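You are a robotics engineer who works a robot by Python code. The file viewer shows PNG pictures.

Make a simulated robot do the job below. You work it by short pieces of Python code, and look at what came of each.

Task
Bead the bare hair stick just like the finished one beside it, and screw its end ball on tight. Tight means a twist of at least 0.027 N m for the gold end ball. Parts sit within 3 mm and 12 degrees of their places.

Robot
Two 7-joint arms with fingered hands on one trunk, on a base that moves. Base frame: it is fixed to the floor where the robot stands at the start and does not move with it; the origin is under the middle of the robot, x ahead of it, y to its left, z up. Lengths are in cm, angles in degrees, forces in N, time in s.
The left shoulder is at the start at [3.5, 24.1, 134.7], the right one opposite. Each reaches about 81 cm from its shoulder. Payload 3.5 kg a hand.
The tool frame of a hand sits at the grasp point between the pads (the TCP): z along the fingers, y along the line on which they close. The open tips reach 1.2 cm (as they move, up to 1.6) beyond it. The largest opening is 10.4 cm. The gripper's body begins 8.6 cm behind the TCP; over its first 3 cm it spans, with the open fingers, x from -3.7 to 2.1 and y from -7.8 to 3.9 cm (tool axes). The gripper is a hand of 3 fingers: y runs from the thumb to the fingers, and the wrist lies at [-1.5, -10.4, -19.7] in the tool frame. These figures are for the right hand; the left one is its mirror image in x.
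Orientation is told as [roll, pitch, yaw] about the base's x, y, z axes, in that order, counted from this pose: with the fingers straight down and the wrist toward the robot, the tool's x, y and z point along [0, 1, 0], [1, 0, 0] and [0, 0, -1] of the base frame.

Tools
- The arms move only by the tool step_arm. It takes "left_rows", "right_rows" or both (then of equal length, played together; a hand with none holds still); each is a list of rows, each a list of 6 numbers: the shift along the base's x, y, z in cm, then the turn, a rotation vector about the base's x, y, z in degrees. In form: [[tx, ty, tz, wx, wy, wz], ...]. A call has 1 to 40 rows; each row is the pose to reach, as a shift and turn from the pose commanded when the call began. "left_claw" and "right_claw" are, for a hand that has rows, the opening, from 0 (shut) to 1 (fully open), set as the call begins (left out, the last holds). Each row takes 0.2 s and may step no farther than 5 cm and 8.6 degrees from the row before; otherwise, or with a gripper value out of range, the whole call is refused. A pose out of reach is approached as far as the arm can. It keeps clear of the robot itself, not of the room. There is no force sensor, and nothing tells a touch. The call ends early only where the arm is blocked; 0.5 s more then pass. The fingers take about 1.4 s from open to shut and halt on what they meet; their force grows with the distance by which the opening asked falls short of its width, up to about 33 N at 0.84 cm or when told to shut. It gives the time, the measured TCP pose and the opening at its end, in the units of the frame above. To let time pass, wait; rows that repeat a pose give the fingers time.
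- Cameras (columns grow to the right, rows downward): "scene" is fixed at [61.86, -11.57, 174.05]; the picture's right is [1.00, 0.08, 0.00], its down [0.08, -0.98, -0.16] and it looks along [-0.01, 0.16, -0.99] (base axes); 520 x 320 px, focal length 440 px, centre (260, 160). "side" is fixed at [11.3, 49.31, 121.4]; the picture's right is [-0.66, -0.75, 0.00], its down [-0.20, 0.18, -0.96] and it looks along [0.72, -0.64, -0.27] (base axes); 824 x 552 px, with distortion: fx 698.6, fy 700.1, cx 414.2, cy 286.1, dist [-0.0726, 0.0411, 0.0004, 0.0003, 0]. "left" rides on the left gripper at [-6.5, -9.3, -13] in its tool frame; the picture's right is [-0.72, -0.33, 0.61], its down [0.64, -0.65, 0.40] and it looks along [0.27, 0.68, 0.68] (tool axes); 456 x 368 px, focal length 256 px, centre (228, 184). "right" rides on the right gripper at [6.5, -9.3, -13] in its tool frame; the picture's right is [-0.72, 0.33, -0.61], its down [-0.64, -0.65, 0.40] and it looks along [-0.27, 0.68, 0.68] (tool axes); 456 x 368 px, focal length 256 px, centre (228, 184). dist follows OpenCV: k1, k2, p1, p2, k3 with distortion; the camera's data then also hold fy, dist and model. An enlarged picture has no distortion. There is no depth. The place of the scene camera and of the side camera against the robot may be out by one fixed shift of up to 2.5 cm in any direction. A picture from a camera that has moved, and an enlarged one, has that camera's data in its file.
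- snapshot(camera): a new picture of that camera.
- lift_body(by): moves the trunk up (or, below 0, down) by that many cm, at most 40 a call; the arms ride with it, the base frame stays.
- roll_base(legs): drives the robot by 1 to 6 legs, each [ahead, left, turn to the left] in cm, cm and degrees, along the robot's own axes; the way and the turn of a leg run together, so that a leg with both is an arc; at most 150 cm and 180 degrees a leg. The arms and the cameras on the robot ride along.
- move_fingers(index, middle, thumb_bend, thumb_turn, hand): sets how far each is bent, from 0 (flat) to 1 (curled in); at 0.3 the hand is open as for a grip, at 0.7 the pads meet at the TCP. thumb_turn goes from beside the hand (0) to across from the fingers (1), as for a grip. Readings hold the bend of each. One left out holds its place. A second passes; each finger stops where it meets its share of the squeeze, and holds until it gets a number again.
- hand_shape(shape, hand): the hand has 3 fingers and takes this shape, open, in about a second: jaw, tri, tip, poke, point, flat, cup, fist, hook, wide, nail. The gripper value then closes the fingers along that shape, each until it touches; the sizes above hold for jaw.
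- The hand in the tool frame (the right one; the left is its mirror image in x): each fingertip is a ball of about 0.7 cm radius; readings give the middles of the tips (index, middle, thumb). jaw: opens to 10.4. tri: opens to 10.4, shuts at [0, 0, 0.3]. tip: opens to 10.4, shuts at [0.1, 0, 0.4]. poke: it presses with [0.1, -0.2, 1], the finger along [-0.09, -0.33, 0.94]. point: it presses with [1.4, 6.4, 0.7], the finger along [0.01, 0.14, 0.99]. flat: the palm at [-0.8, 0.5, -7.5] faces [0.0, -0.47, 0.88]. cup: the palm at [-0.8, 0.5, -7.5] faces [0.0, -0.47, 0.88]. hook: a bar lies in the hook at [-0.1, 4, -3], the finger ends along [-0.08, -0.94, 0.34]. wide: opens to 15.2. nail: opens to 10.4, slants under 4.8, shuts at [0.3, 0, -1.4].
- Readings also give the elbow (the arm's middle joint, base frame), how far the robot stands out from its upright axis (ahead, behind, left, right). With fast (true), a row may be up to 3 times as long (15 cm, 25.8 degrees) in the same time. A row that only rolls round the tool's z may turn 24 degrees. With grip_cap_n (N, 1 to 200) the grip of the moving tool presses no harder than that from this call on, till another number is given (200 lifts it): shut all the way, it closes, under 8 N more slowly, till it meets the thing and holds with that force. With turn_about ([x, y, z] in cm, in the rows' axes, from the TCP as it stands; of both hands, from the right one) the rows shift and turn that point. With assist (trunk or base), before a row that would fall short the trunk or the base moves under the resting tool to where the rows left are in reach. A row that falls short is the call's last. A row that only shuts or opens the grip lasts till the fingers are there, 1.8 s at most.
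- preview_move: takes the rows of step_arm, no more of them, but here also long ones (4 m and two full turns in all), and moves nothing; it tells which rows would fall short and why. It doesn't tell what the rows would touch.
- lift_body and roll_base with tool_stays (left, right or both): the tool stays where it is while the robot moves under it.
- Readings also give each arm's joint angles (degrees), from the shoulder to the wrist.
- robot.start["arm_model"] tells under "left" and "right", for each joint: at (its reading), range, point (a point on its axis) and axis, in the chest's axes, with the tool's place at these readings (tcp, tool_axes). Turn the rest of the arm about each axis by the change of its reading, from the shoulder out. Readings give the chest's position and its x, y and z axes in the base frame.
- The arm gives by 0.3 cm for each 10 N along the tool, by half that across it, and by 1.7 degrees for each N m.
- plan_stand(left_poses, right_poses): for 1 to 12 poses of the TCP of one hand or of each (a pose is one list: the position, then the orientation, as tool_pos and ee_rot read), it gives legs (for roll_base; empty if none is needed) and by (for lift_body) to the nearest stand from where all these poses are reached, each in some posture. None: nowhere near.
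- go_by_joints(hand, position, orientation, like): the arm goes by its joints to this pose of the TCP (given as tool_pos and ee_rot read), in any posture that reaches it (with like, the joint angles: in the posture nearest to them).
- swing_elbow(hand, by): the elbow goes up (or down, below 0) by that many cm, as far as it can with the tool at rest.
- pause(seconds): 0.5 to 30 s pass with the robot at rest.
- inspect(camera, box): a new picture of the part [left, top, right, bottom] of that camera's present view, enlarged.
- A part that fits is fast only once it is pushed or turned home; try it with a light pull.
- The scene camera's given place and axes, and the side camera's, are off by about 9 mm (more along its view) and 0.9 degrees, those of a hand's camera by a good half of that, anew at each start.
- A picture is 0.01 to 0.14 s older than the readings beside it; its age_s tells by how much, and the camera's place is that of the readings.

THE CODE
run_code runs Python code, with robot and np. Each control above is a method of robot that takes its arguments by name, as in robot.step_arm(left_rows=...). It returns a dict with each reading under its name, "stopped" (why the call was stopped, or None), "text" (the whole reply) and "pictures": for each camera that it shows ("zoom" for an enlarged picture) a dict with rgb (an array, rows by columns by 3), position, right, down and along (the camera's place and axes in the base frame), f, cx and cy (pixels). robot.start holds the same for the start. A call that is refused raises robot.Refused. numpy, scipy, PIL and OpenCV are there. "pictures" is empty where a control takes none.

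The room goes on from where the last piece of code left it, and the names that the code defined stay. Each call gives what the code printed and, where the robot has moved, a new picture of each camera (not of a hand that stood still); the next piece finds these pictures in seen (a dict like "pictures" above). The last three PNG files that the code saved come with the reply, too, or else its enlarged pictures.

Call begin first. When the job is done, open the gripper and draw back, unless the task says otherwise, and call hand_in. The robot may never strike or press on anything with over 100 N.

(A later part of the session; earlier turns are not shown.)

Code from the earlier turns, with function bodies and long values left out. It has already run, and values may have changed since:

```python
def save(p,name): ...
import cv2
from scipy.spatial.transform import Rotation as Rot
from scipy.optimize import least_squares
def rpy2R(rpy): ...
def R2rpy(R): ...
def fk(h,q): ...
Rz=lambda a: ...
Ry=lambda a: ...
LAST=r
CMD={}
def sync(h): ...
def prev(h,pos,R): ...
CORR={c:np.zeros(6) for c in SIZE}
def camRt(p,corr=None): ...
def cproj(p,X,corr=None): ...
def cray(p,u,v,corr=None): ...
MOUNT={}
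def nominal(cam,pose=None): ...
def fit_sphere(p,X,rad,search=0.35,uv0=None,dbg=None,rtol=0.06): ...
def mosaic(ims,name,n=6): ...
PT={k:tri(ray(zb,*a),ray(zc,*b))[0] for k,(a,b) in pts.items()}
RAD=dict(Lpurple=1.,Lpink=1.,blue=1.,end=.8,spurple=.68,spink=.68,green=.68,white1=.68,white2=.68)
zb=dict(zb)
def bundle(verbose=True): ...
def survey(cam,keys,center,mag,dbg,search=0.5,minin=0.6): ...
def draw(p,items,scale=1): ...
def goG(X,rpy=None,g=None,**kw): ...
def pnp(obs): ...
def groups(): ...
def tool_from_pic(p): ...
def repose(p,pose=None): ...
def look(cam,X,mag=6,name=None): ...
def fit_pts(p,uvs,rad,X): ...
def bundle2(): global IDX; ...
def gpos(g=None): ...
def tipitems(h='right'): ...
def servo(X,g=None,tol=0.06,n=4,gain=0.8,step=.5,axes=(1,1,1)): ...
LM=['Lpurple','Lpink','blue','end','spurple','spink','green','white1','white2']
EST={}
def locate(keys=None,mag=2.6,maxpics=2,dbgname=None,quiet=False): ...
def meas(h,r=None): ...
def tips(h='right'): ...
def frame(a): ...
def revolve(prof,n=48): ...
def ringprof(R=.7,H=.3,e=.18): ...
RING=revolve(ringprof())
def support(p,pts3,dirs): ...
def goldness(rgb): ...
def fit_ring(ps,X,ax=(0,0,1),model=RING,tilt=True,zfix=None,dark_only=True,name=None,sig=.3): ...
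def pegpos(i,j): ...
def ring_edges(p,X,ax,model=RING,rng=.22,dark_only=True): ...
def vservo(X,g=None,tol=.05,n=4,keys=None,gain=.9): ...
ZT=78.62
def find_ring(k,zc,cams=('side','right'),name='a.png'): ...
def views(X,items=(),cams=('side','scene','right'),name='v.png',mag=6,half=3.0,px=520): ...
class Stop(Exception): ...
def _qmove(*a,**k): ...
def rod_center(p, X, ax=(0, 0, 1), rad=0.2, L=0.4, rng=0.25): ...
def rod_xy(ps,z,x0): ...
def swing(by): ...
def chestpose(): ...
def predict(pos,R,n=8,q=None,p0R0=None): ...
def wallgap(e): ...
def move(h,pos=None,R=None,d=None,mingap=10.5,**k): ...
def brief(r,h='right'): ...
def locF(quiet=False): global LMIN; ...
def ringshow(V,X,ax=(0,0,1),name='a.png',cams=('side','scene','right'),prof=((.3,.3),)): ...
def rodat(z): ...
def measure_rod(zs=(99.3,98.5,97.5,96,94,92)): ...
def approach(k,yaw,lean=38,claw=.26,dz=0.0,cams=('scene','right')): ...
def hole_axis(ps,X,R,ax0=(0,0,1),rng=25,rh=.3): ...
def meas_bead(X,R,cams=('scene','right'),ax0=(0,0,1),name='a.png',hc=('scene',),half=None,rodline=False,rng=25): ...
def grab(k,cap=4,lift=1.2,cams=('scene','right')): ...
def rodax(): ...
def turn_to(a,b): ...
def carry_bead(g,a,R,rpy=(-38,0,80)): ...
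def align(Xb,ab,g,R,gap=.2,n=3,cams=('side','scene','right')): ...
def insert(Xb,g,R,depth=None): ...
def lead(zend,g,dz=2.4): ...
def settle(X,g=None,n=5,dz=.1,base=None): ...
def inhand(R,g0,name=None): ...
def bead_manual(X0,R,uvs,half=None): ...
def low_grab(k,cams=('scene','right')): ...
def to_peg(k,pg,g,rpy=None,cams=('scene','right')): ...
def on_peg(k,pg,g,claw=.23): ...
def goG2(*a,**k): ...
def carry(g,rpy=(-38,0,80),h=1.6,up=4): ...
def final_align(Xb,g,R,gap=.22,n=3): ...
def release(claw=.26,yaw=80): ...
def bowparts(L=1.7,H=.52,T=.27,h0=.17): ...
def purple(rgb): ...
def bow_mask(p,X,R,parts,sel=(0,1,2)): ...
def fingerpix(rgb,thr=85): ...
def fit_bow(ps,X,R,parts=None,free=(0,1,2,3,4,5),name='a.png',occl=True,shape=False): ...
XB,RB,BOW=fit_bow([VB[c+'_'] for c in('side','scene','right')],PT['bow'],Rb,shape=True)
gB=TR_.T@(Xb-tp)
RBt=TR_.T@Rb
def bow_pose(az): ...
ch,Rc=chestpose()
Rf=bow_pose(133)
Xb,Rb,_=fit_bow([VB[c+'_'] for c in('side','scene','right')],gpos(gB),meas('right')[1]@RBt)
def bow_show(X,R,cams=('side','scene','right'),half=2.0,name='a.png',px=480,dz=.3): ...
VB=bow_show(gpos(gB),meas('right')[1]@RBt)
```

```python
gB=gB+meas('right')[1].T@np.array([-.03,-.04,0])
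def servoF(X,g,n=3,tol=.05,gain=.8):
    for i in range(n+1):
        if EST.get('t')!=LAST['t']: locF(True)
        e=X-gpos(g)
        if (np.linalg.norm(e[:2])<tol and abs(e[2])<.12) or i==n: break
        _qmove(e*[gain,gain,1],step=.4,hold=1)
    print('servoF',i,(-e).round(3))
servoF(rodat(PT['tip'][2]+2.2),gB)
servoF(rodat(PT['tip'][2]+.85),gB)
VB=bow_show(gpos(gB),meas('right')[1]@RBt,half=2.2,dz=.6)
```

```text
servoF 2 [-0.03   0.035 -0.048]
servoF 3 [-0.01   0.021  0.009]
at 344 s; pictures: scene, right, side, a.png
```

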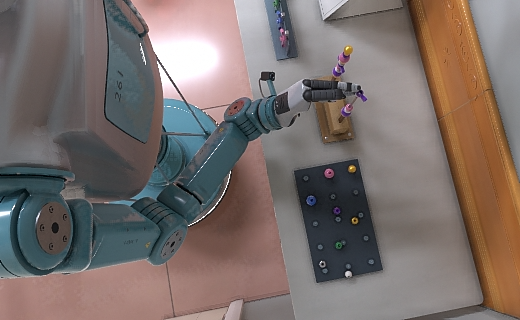

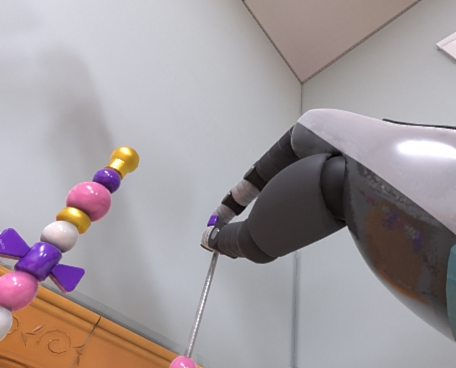

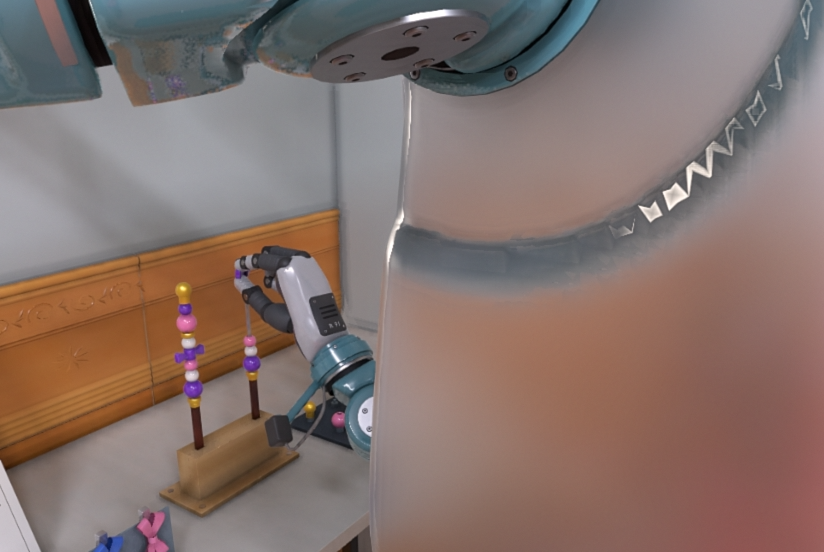

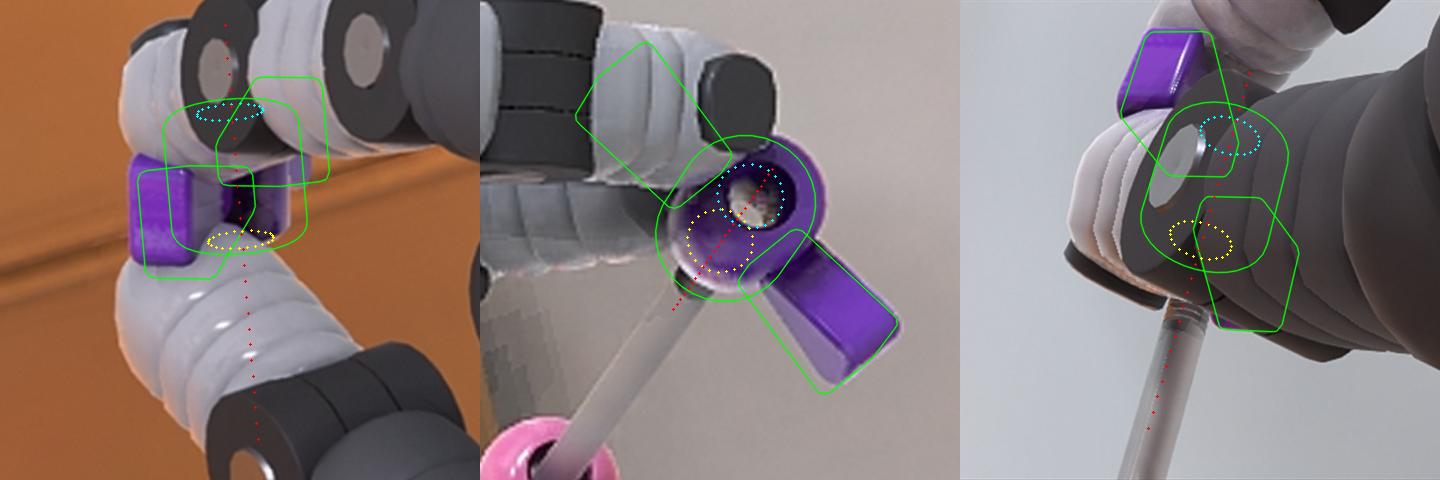

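```python
_qmove(np.array([-.07,-.08,-.1]),hold=1)
VB=bow_show(rodat(PT['tip'][2]+.85),CMD['right'][1]@RBt,half=1.9,dz=.3,cams=('side','scene'),px=600)
```

```text
at 344 s; pictures: scene, side, a.png
```

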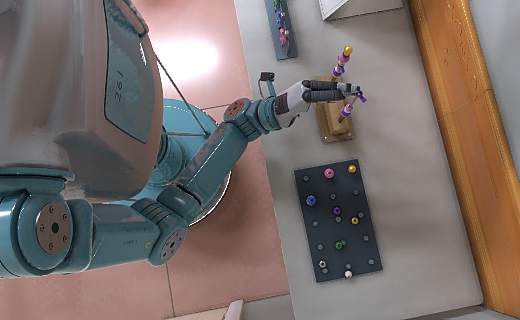

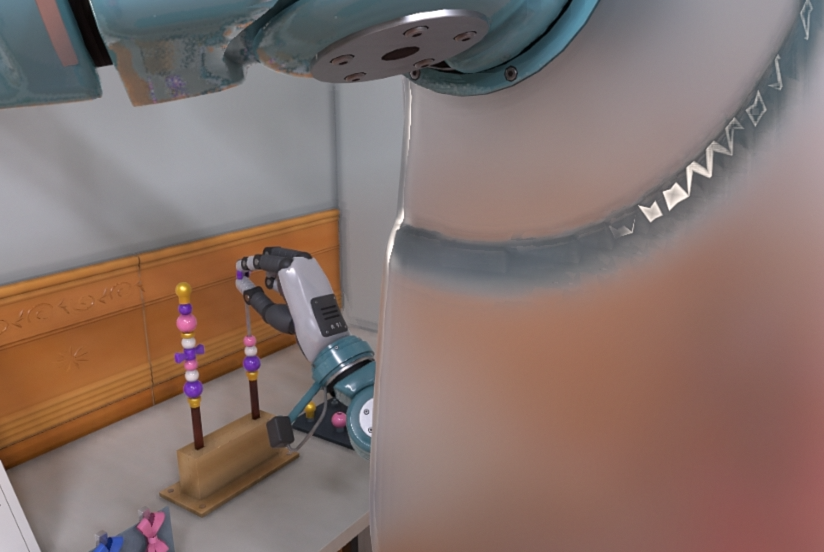

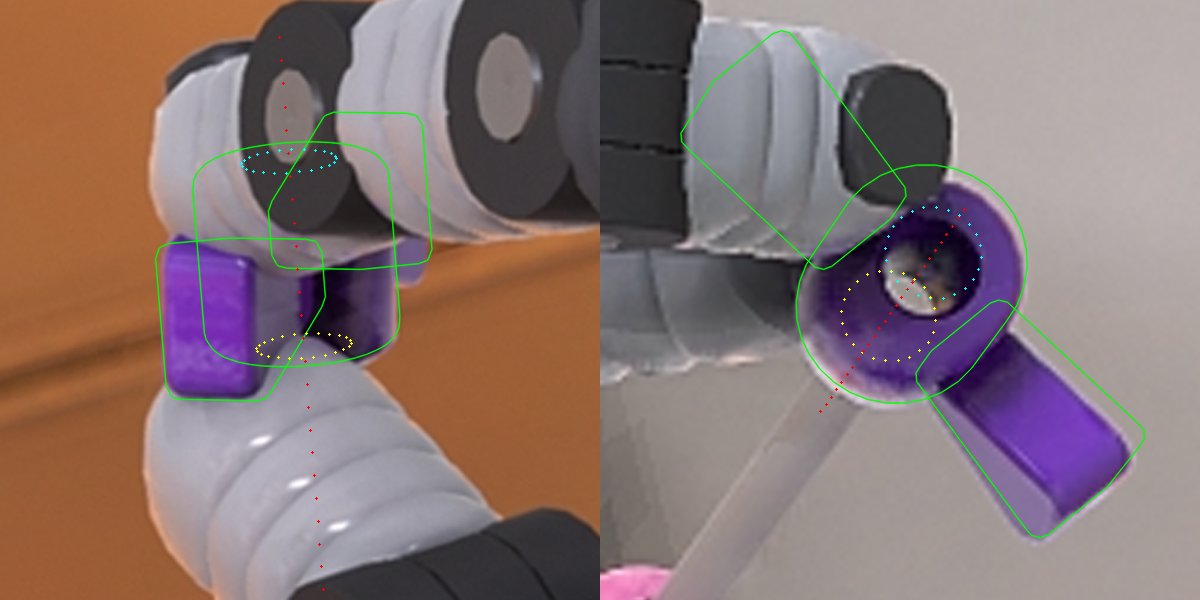

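```python
_qmove(np.array([0,.03,-.6]),step=.2,hold=1)
VB=bow_show(rodat(PT['tip'][2]+.25),CMD['right'][1]@RBt,half=1.9,dz=.3,cams=('side','scene'),px=480,name='b.png')
locF(); print(gpos(gB)-rodat(PT['tip'][2]+.25)); brief(LAST)
```

```text
locate ['Fball', 'Fpink', 'Fw2'] d [-0.   -0.01  0.   -0.06 -0.02  0.  ] rms 0.006 est-cmd [-0.04 -0.06 -0.07]
[-0.055  0.041 -0.084]
t 345.2 right [74.97, 14.45, 100.71] [136.2, -84.1, -128.2] w 0.16 q [16, 5, -54, 74, -128, -73, 130] gap 28
at 345 s; pictures: scene, right, side, b.png
```

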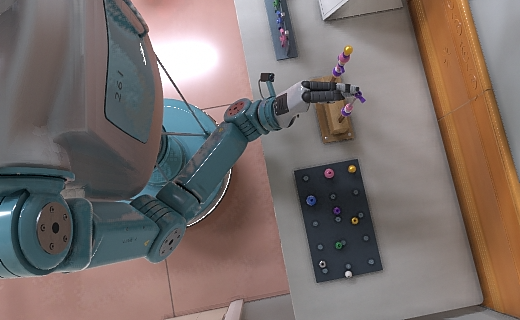

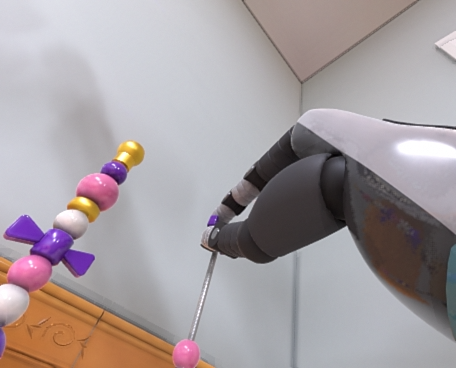

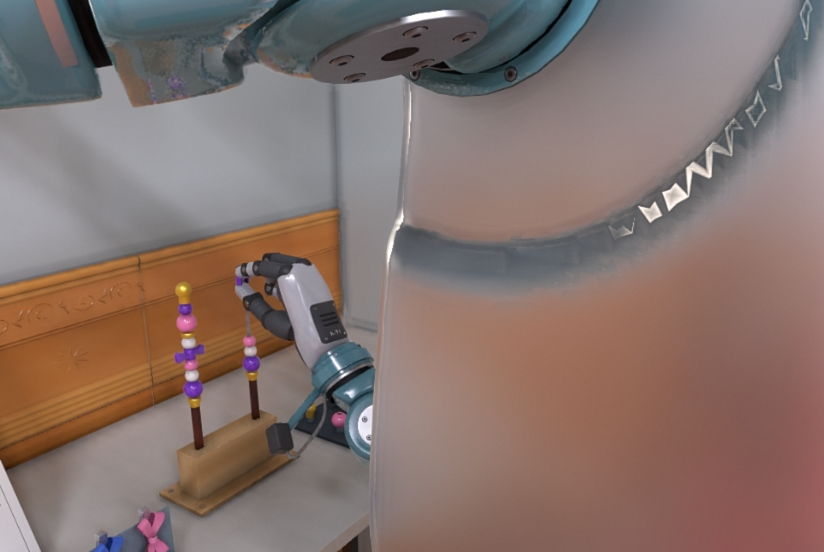

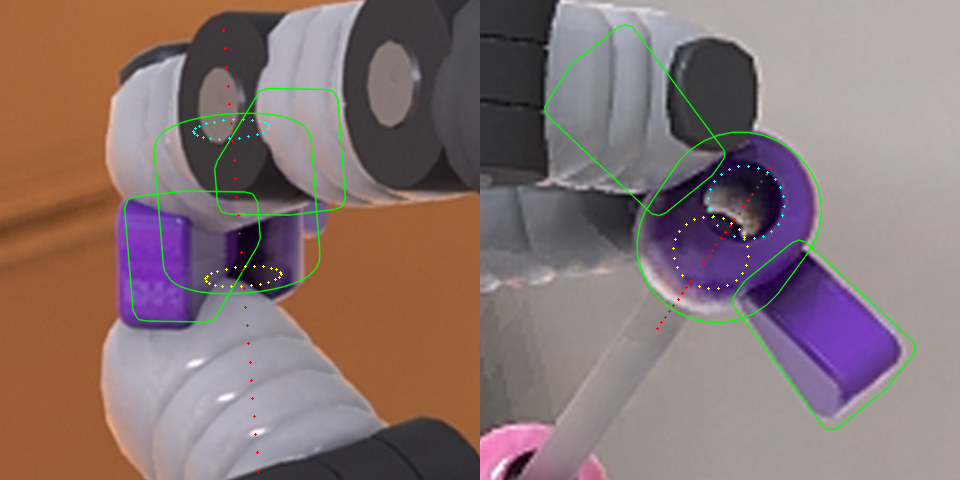

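```python
_qmove(np.array([0,-.08,-.3]),step=.15,hold=1)
_qmove(np.array([0,-.01,-1.2]),step=.3,hold=1)
VB=bow_show(rodat(PT['tip'][2]-1.3),CMD['right'][1]@RBt,half=2.1,dz=-.2,cams=('side','scene'),px=480,name='b.png')
locF(); print(gpos(gB)-rodat(PT['tip'][2]-1.3)); brief(LAST)
```

```text
locate ['Fball', 'Fpink', 'Fw2'] d [-0.06 -0.09 -0.08 -0.05 -0.04  0.01] rms 0.006 est-cmd [-0.03 -0.15 -0.1 ]
[-0.046 -0.124 -0.066]
t 347.5 right [75.03, 14.35, 99.26] [136.5, -84.1, -128.5] w 0.16 q [17, 4, -54, 70, -129, -75, 132] gap 29
at 348 s; pictures: scene, right, side, b.png
```

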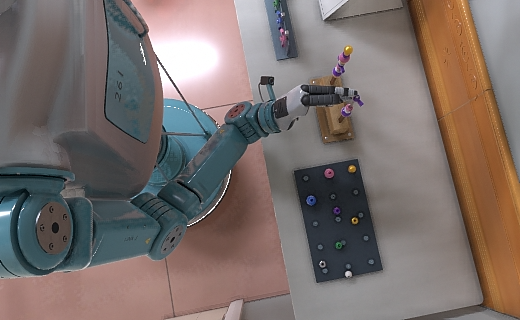

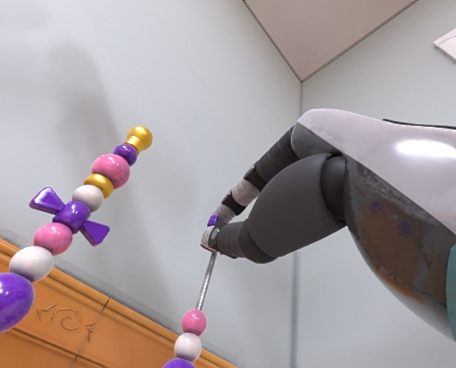

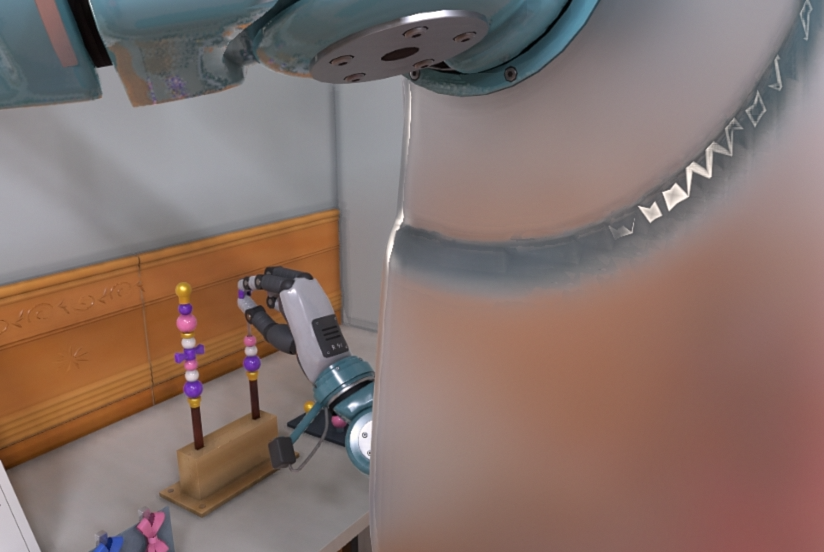

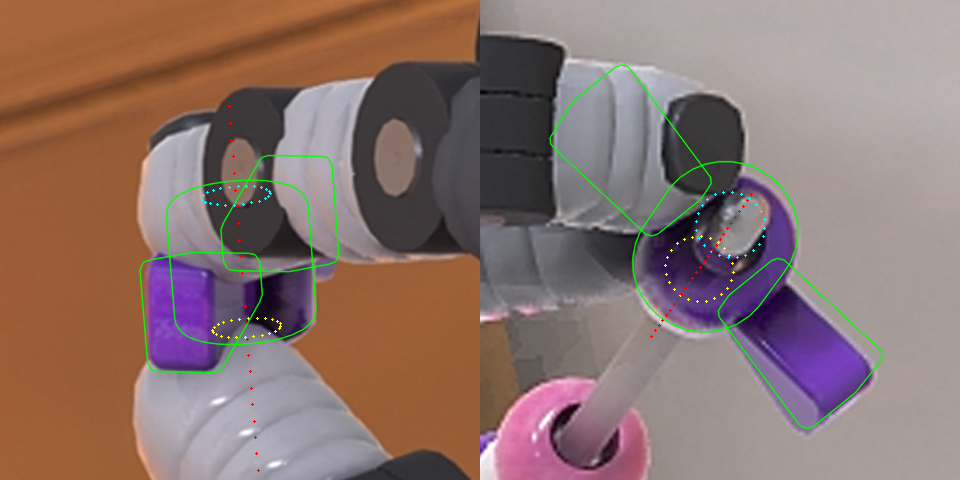

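```python
r=move('right',d=(0,0,0),claw=.24,hold=2)
p=look('side',[75.5,15,97],5,'b.png')
r=move('right',d=(-1.5,1.3,0),step=.3,hold=1)
r=move('right',d=(-3,-.5,1.5),step=1,hold=1)
p=look('side',[75.5,17,94],5,'a.png')
```

```text
err [ 0.03 -0.06 -0.02] 0.4 t 349.5 right [75.03, 14.35, 99.26] [136.3, -84.1, -128.2] w 2.14 q [17, 4, -54, 70, -129, -75, 132] gap 29
err [ 0.05  0.02 -0.14] 0.4 t 351.2 right [73.55, 15.73, 99.14] [136.4, -84.1, -128.4] w 2.13 q [16, 2, -55, 70, -130, -76, 131] gap 30
err [ 0.16 -0.02 -0.04] 0.4 t 352.5 right [70.66, 15.19, 100.74] [136.2, -84.1, -128.2] w 2.13 q [11, 5, -56, 80, -130, -74, 126] gap 28
at 353 s; pictures: scene, right, side, b.png, a.png
```

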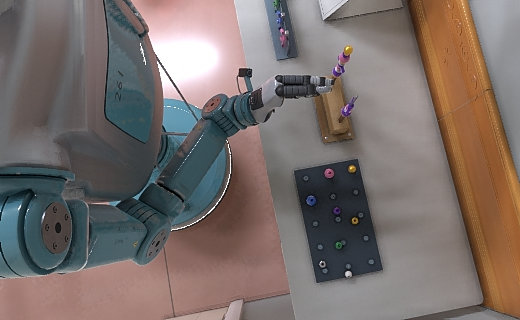

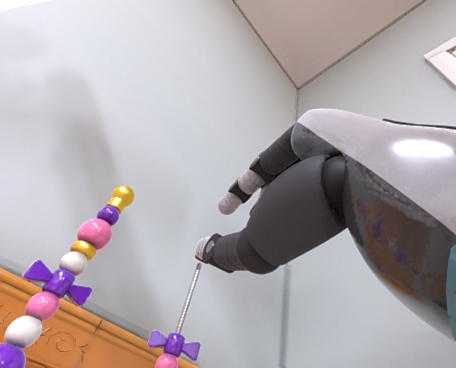

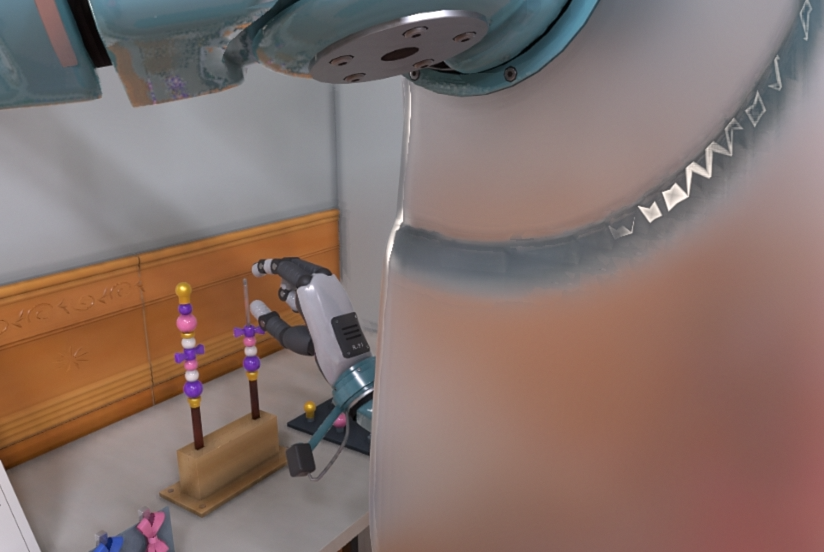

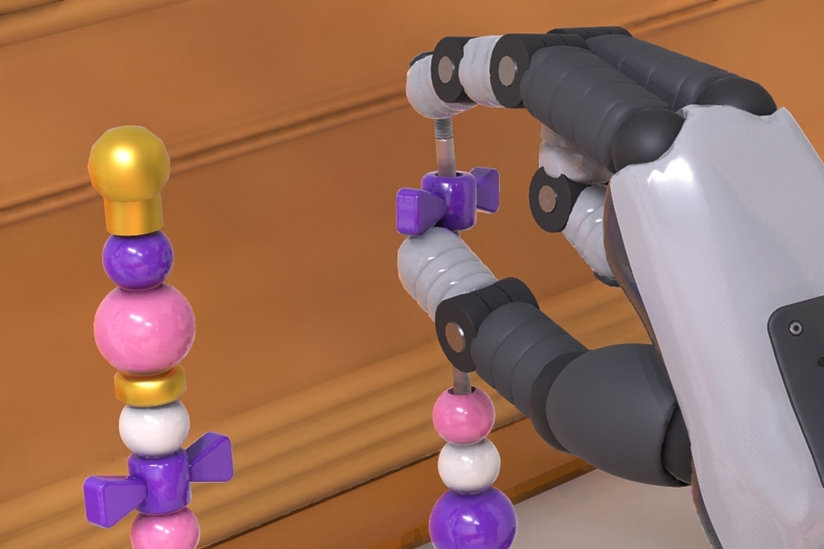

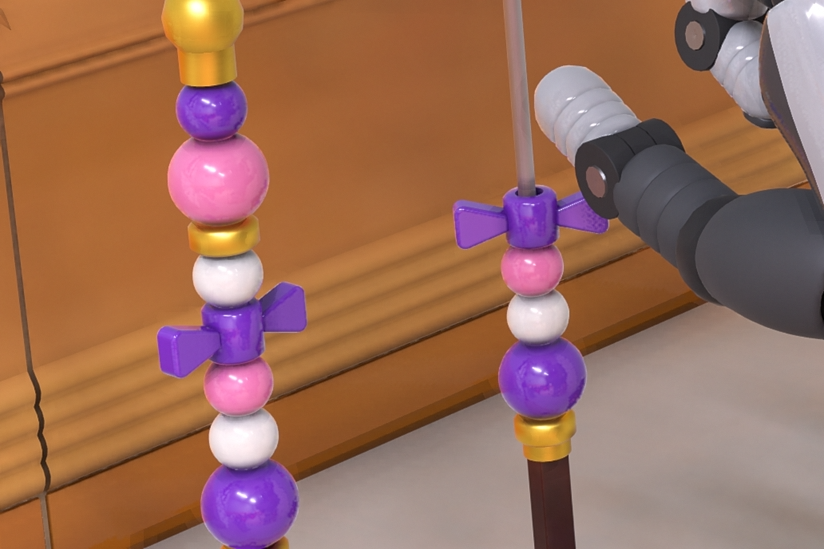

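```python
goG2((71,9,104),step=2,hold=0,quiet=True)
goG2((78,-1,104),step=2.5,hold=0,quiet=True)
goG2((78,-4,92),(-25,0,10),step=2,astep=5,hold=0)
measure_rod(zs=(99.3,98.5,97.5,96.8))
goG2((78,-13,87),(-30,0,15),step=2.5,hold=1); locate()
V=views(PT['white2'],[],cams=('scene','right'),half=1.3,px=400,name=None)
ax0=np.array([.1,-.92,.38]); ax0/=np.linalg.norm(ax0)
Xw,aw,_=meas_bead(PT['white2'],.7,('scene','right'),ax0,hc=('scene','right'),rng=25,half=1.4)
pz=dict(z3_side=zb)
```

```text
err [-0.06  0.07 -0.05] 0.4 t 359.5 right [78.06, -3.75, 92.29] [-24.8, 0.1, 10.3] w 2.13 q [29, 19, -35, 109, -9, -96, 21] gap 19
rod tip [ 76.211  13.836 100.42 ] slope [0.003 0.009] res [0.01 0.   0.   0.   0.   0.  ]
err [ 0.12 -0.22 -0.11] 0.2 t 361.0 right [78.22, -13.0, 87.22] [-29.9, 0.2, 15.0] w 2.13 q [19, 32, -31, 108, -5, -80, 19] gap 13
locate ['spurple', 'green', 'white2'] d [ 0.05 -0.02  0.01 -0.03 -0.01  0.02] rms 0.001 est-cmd [ 0.17 -0.24 -0.1 ]
bead [ 79.874 -18.265  79.289] miss [0.001 0.001] [('scene', np.float64(1.0), np.float64(0.7)), ('right', np.float64(0.69), np.float64(0.69))] axis [ 0.01  -0.676  0.737] in hand [-0.788  0.219  9.619] w 2.13
at 361 s; pictures: scene, right, side, a.png
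```

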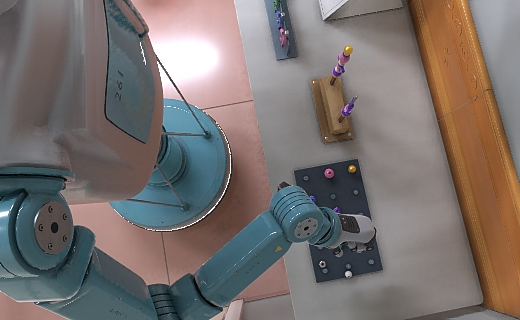

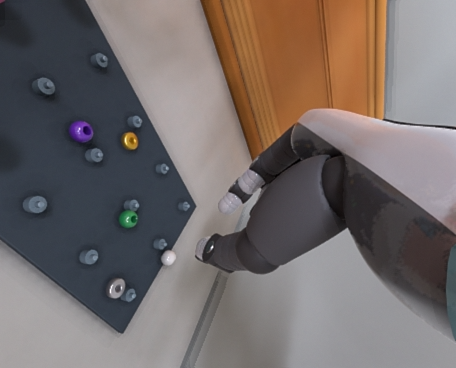

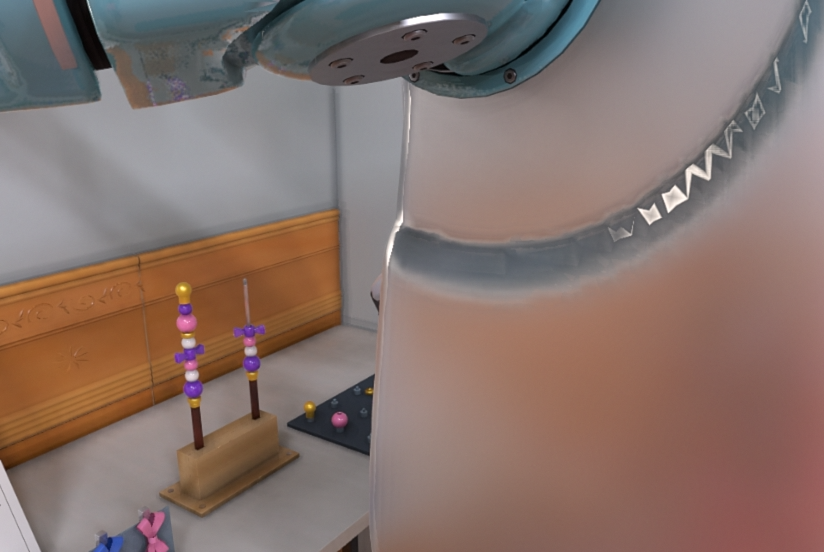

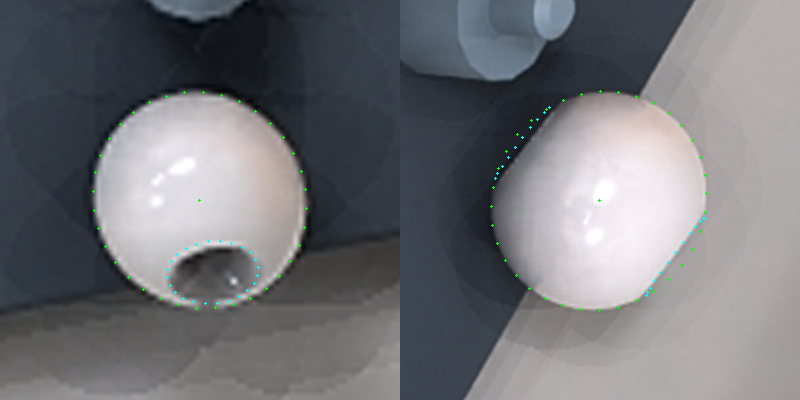

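```python
r=swing(-3)
X=PT['white2']
goG2(X+[0,0,5],(0,0,1),claw=.23,hold=1)
goG2(X+[0,0,1.6],step=1,hold=1); locate()
vservo(X+[0,0,.7],n=2,gain=.8)
vservo(X+[0,0,.2],n=3,gain=.7); print(gpos()[2]-ZT)
V=views(X,tipitems()+[(X,.7)],cams=('right',),half=3,px=500,name='b.png')
```

```text
swing -3 None elb [42.9, -22.26, 99.67] q [13.9, 23.6, -20.8, 108.2, -9.8, -78.2, 8.1] pos-cmd [ 0.1  -0.2  -0.12]
err [ 0.19 -0.17 -0.12] 0.1 t 364.1 right [80.21, -18.43, 84.55] [0.1, 0.0, 1.1] w 2.13 q [12, 26, 0, 97, 20, -67, 11] gap 15
err [ 0.08 -0.04 -0.03] 0.1 t 365.3 right [80.1, -18.3, 81.24] [0.0, 0.0, 1.1] w 2.13 q [11, 25, -1, 92, 19, -61, 10] gap 16
locate ['green'] d [-0.05  0.03 -0.03 -0.    0.    0.  ] rms 0.0 est-cmd [ 0.03 -0.01 -0.06]
vservo 2 rest [ 0.023 -0.013 -0.041] est-cmd [ 0.03 -0.04 -0.13]
vservo 3 rest [-0.014 -0.009  0.12 ] est-cmd [ 0.07 -0.05  0.07]
0.9892197261062279
at 369 s; pictures: scene, right, side, b.png
```

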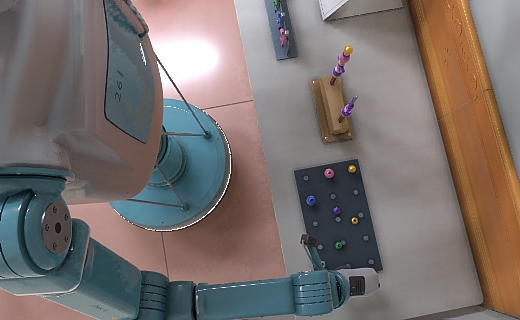

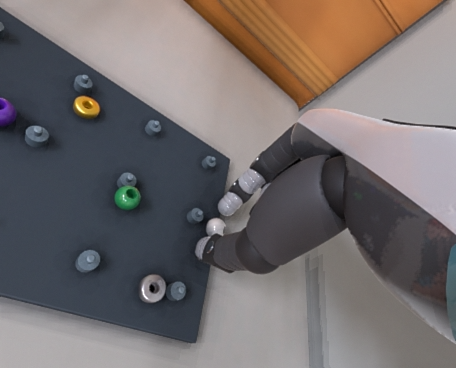

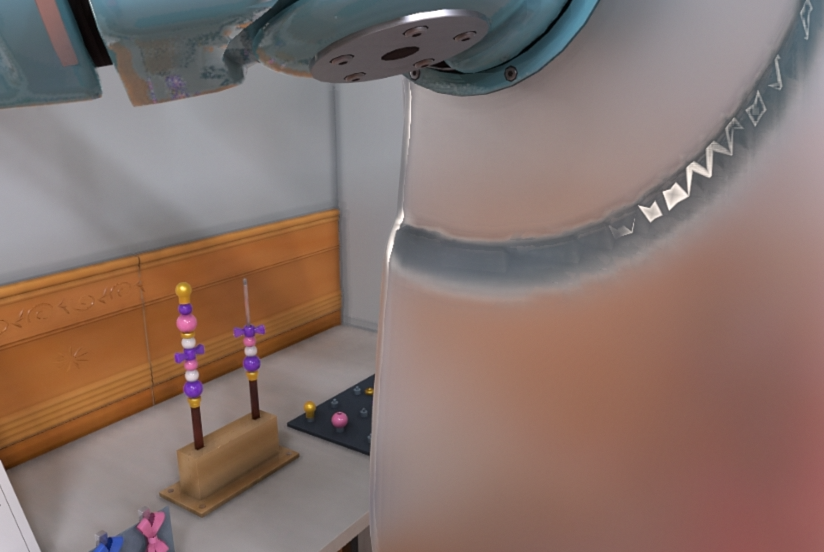

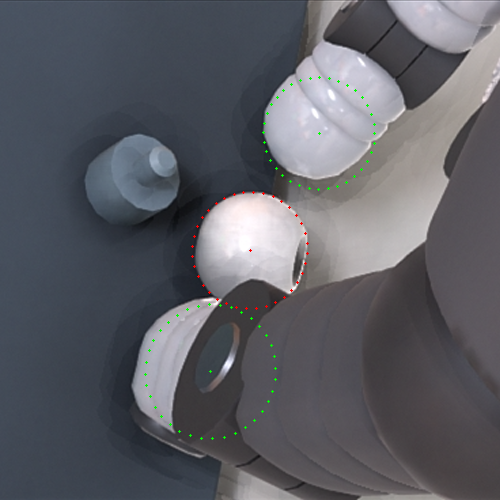

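```python
def ring_uv(p,X):
    # picture position of a flat ring's centre from one view
    X0=np.array(X,float); x=X0.copy(); Rm,o=camRt(p,CORR[p['cam']])
    for rng in(.3,.12):
        ed,sc=ring_edges(p,x,(0,0,1),RING,rng,True)
        if len(ed)<25: return None
        P=np.array([a for a,b in ed]);N=np.array([b for a,b in ed]); v=(X0-o)/np.linalg.norm(X0-o); B=frame(v)[:,:2]
        s=least_squares(lambda d:((P*N).sum(1)-support(p,x+B@d[:2]+RING,N)-d[2]*sc)/sc/.015,np.zeros(3),loss='cauchy',x_scale=.1); x=x+B@s.x[:2]
    return cproj(p,x)
def locate2(keys,rings=(),quiet=False):
    EST.pop('t',None); obs=[]
    for k in list(keys)+list(rings):
        p=look('right',PT[k],6)
        if p is None: continue
        if k in rings:
            uv=ring_uv(p,PT[k]); f=None if uv is None else dict(uv=uv,inl=1)
        else: f=fit_sphere(p,PT[k],RAD[k],search=.35,rtol=.02)
        if f and f['inl']>.42: obs.append((k,p,f))
    tp,TR_=meas('right'); R0_,t0_=camRt(obs[0][1],CORR['right'])
    def res(x):
        dR=Rot.from_rotvec(x[3:],degrees=True).as_matrix(); Rm=dR@R0_; t=tp+x[:3]+dR@(t0_-tp); e=[]
        for k,p,f in obs:
            xx=(PT[k]-t)@Rm; d=np.array([(f['uv'][0]-p['cx'])/p['f'],(f['uv'][1]-p['cy'])/p['f'],1]); d/=np.linalg.norm(d)
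            e.append((xx-d*np.linalg.norm(xx))/0.01)
        return np.concatenate(e+[x[:3]/0.12,x[3:]/0.12])
    s=least_squares(res,np.zeros(6),loss='soft_l1',f_scale=2)
    EST['pose']=(tp+s.x[:3],Rot.from_rotvec(s.x[3:],degrees=True).as_matrix()@TR_); EST['t']=LAST['t']
    if not quiet: print('locate',[o[0] for o in obs],'d',s.x.round(2),'rms',(np.sqrt(np.mean(s.fun[:-6]**2))*.01).round(3),'est-cmd',(EST['pose'][0]-CMD['right'][0]).round(2))
VV=views(PT['gold2'],[],cams=('scene',),half=1.8,px=400,name=None)
PT['gold2'],_=fit_ring([VV['scene_']],np.r_[PT['gold2'][:2],ZT+.3],tilt=False,zfix=ZT+.3)
locate2(['green','white2'],['gold2']); print(gpos()-X,gpos()[2]-ZT)
```

```text
ring [80.944 -6.999 78.92 ] axis [0. 0. 1.] n [60] med 0.01
locate ['green', 'white2', 'gold2'] d [ 0.02  0.02 -0.07  0.02 -0.01 -0.03] rms 0.001 est-cmd [ 0.1  -0.05  0.01]
[ 0.02  -0.009  0.257] 0.9261614119215977
at 369 s; pictures: 820_zoom.png, 821_zoom.png, 822_zoom.png
```

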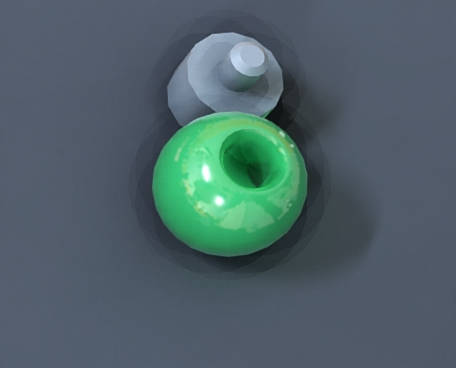

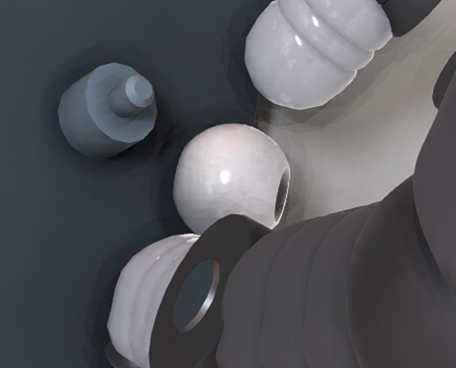

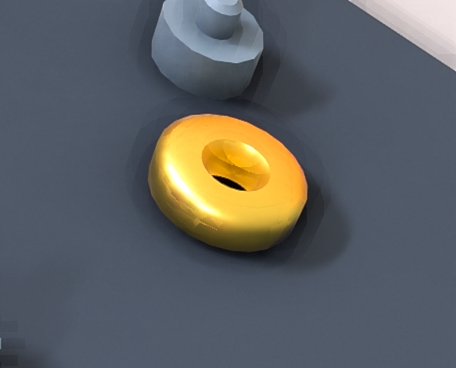

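```python
_qmove(np.array([-.02,0,-.1])); locate2(['green','white2'],['gold2']); print(gpos()-X,gpos()[2]-ZT)
r=move('right',d=(0,0,0),claw=0,cap=4,hold=2); LM.remove('white2')
r=move('right',d=(0,0,.6),step=.3,hold=1,quiet=True); locate2(['green'],['gold2'])
g0=np.array([0,-.17,.62]); p1=inhand(.7,g0)
save(p1,'a.png')
```

```text
locate ['green', 'white2', 'gold2'] d [ 0.09 -0.02 -0.05  0.02 -0.01 -0.03] rms 0.001 est-cmd [ 0.12 -0.03  0.05]
[0.02  0.007 0.195] 0.8642639570263242
err [ 0.1  -0.15  0.01] 0.1 t 371.8 right [80.03, -18.37, 79.83] [0.0, 0.0, 1.1] w 1.05 q [11, 24, -2, 90, 18, -59, 10] gap 16
locate ['green', 'gold2'] d [ 0.02 -0.09  0.06  0.02 -0.01 -0.02] rms 0.001 est-cmd [-0.   -0.03 -0.02]
t 372.8 in hand~ [ 0.122 -0.008  0.554] inl 0.43 w 0.94
at 373 s; pictures: scene, right, side, a.png
```

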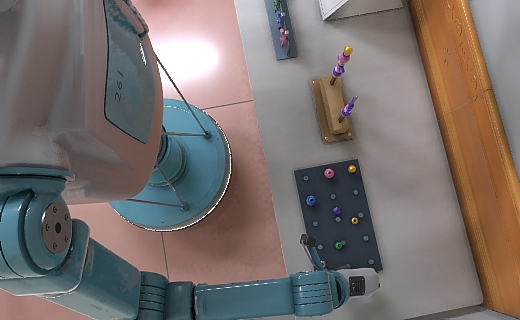

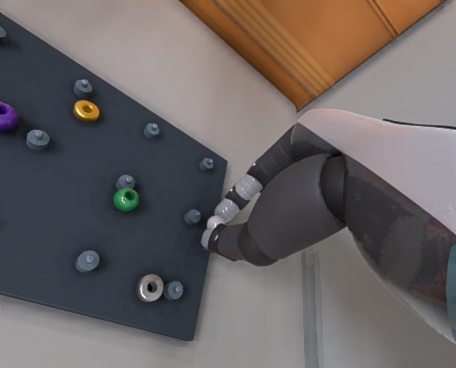

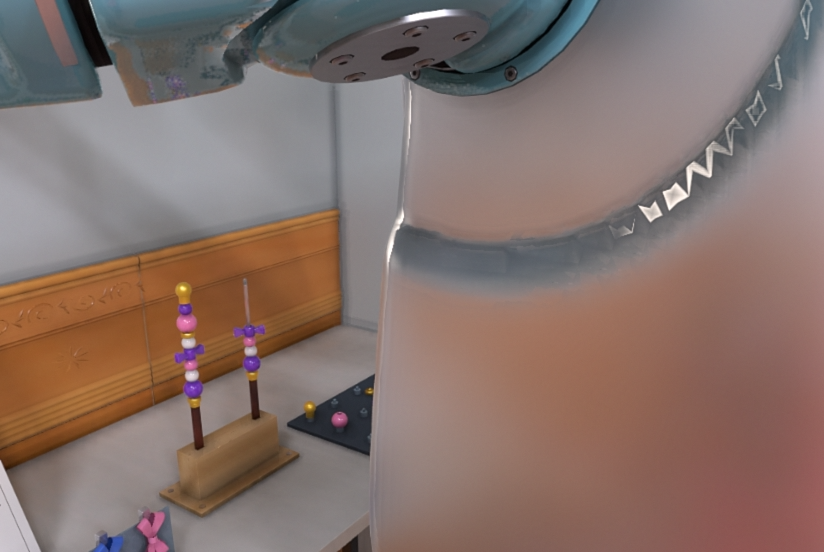

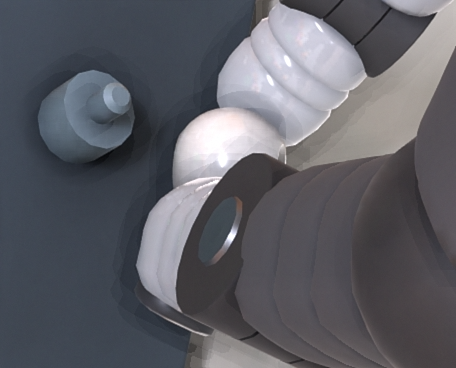

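```python
g0=np.array([.08,-.03,.57])
goG2(gpos(g0)+[0,0,2],g=g0,step=1,hold=0,quiet=True)
goG2((73.5,-9,83),(-43,0,8),g=g0,step=2,astep=5,hold=1); locate()
Xb,ab,GB=meas_bead(gpos(g0),.7,rng=25,hc=('scene',))
```

```text
err [-0.    0.1  -0.05] 0.2 t 376.0 right [73.48, -8.57, 83.42] [-42.8, 0.0, 7.9] w 0.95 q [11, 12, -32, 101, -39, -85, 18] gap 24
locate ['blue', 'spurple', 'green', 'Lpink'] d [-0.01  0.   -0.01  0.02  0.04  0.14] rms 0.003 est-cmd [-0.01  0.1  -0.06]
bead [73.54  -8.902 82.886] miss [0.014 0.014] [('scene', np.float64(0.61), np.float64(0.7)), ('right', np.float64(0.51), np.float64(0.68))] axis [ 0.138 -0.109  0.984] in hand [0.103 0.018 0.614] w 0.95
at 376 s; pictures: scene, right, side, a.png
```

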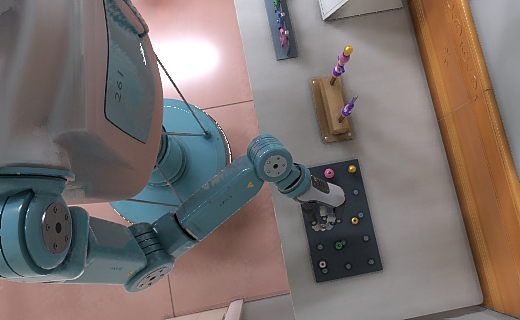

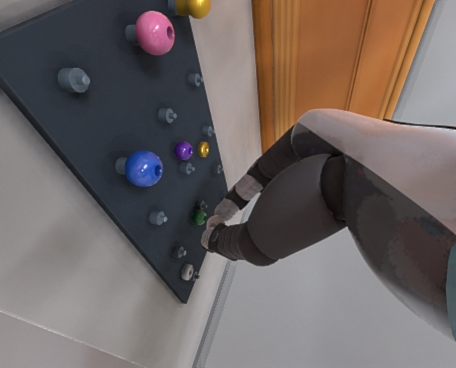

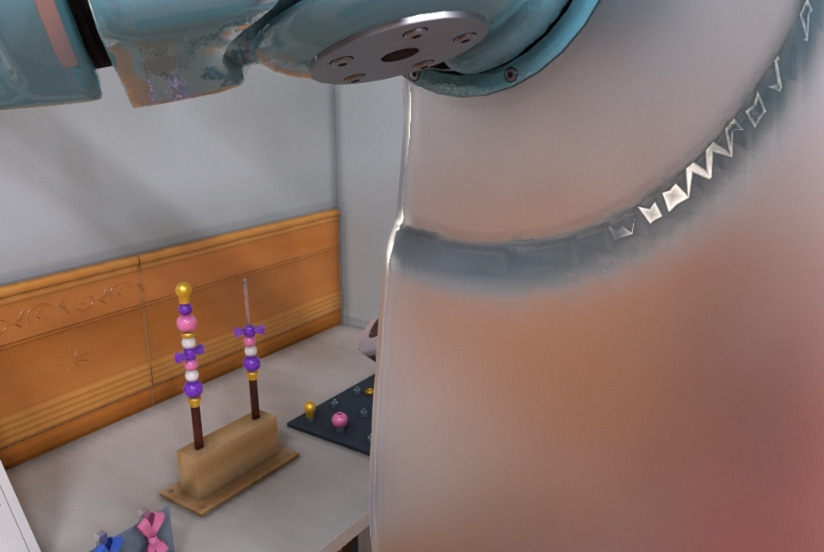

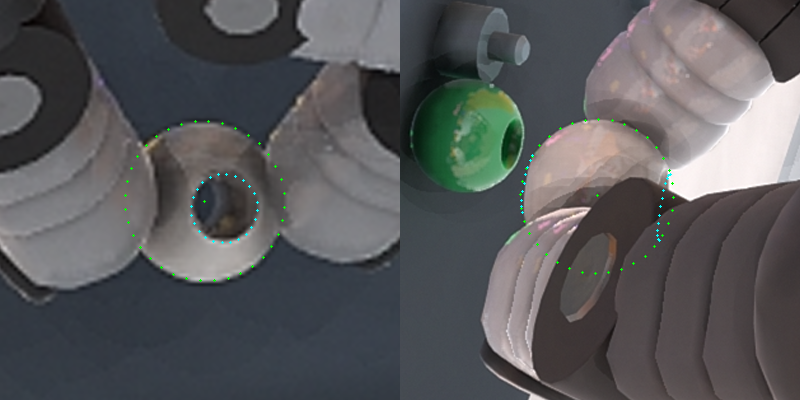

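```python
def carry_bead(g,a,R,rpy=(-41,0,80),up=4):
    at=meas('right')[1].T@a; Rt=rpy2R(rpy); Rt=turn_to(Rt@at,rodax())@Rt; print('rpy',R2rpy(Rt).round(1))
    carry(g,Rt,h=R+.8,up=up); locF(True)
    return meas_bead(gpos(g),R,('side','scene','right'),rodax(),rodline=True,rng=10,hc=('scene','side'))
Xb,ab,GB=carry_bead(GB,ab,.7,(-43,0,76),up=2)
```

```text
rpy [-50.1  -6.4  76.5]
err [-0.    0.02  0.03] 0.2 t 381.6 right [75.8, 13.88, 102.42] [-49.9, -6.3, 76.4] w 0.95 q [30, 16, -45, 123, 2, -70, -27] gap 21
bead [ 76.306  13.739 101.805] miss [0.02  0.04  0.038] [('side', np.float64(0.56), np.float64(0.68)), ('scene', np.float64(0.57), np.float64(0.68)), ('right', np.float64(0.51), np.float64(0.69))] axis [-0.097  0.008  0.995] in hand [0.09  0.014 0.696] w 0.95
at 382 s; pictures: scene, right, side, a.png
```

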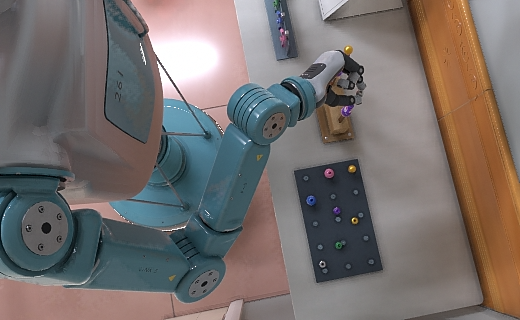

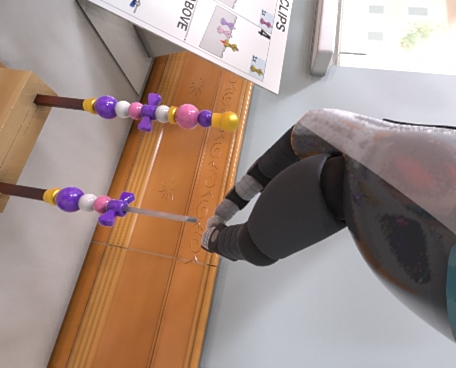

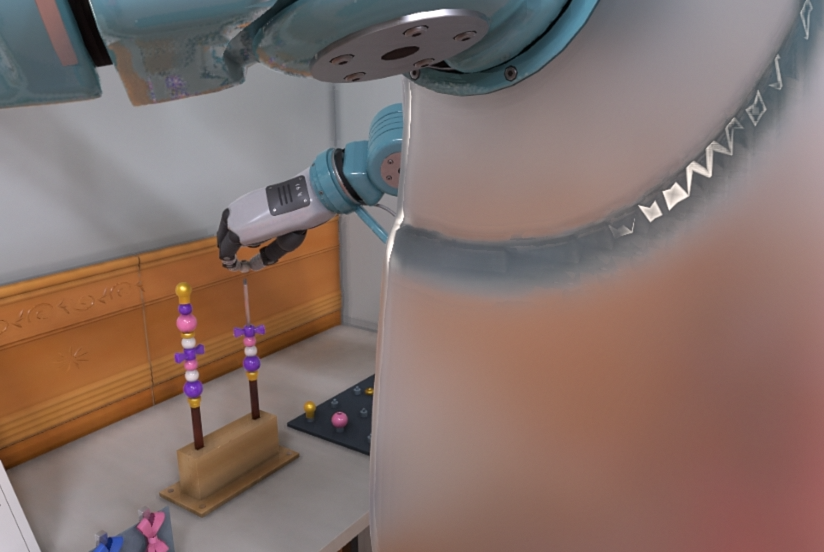

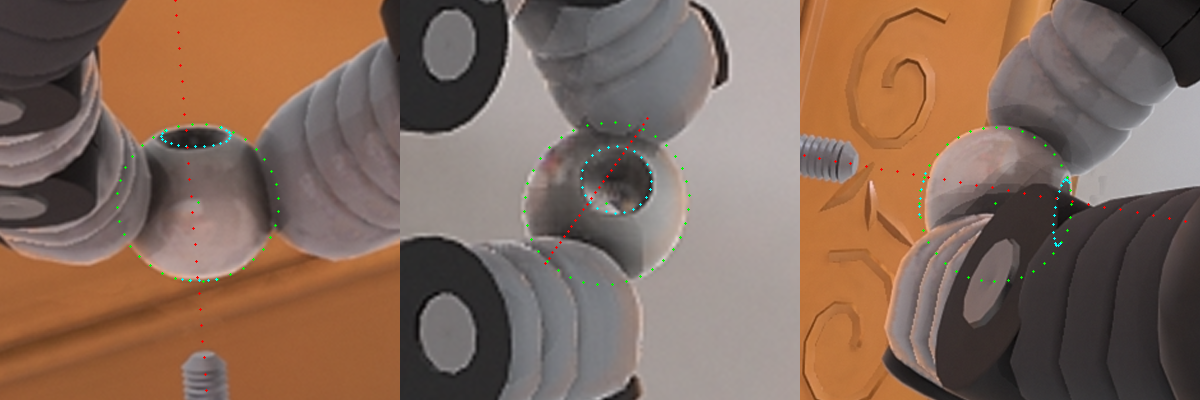

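```python
def retilt(Xb,ab,g,frac=.75):
    p0,Rr=CMD['right']; w=Rot.from_matrix(turn_to(ab,rodax())).as_rotvec()*frac
    goG(p0+Rr@g+np.r_[(rodat(Xb[2])-Xb)[:2],-.2],Rot.from_rotvec(w).as_matrix()@Rr,g=g,hold=1,quiet=True); locF(True)
Rr=.7; retilt(Xb,ab,GB)
Xb,ab,GB=meas_bead(gpos(GB),.7,('side','scene','right'),rodax(),rodline=True,hc=(),name=None)
Xb,GB=final_align(Xb,GB,.7)
if np.linalg.norm(rodat(Xb[2])-Xb)<.08: Xb,ab,_=insert(Xb,GB,.7)
```

```text
bead [ 76.212  13.911 101.632] miss [0.023 0.056 0.046] [('side', np.float64(0.54), np.float64(0.68)), ('scene', np.float64(0.31), np.float64(0.7)), ('right', np.float64(0.56), np.float64(0.69))] axis [0.003 0.009 1.   ] in hand [ 0.105 -0.021  0.667] w 0.95
bead [ 76.23   13.791 101.238] miss [0.005 0.037 0.034] [('side', np.float64(0.47), np.float64(0.7)), ('scene', np.float64(0.5), np.float64(0.68)), ('right', np.float64(0.47), np.float64(0.69))] axis [0.003 0.009 1.   ] in hand [ 0.087 -0.002  0.671] w 0.95
off [ 0.017 -0.053]
z 99.36 [-0.05 -0.04] w 0.81
bead [76.162 13.728 99.359] miss [0.018 0.049 0.036] [('side', np.float64(0.51), np.float64(0.7)), ('scene', np.float64(0.39), np.float64(0.7)), ('right', np.float64(0.49), np.float64(0.68))] axis [0.003 0.009 1.   ] in hand [ 0.071 -0.058  0.686] w 0.81
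at 384 s; pictures: scene, right, side, b.png, a.png
```

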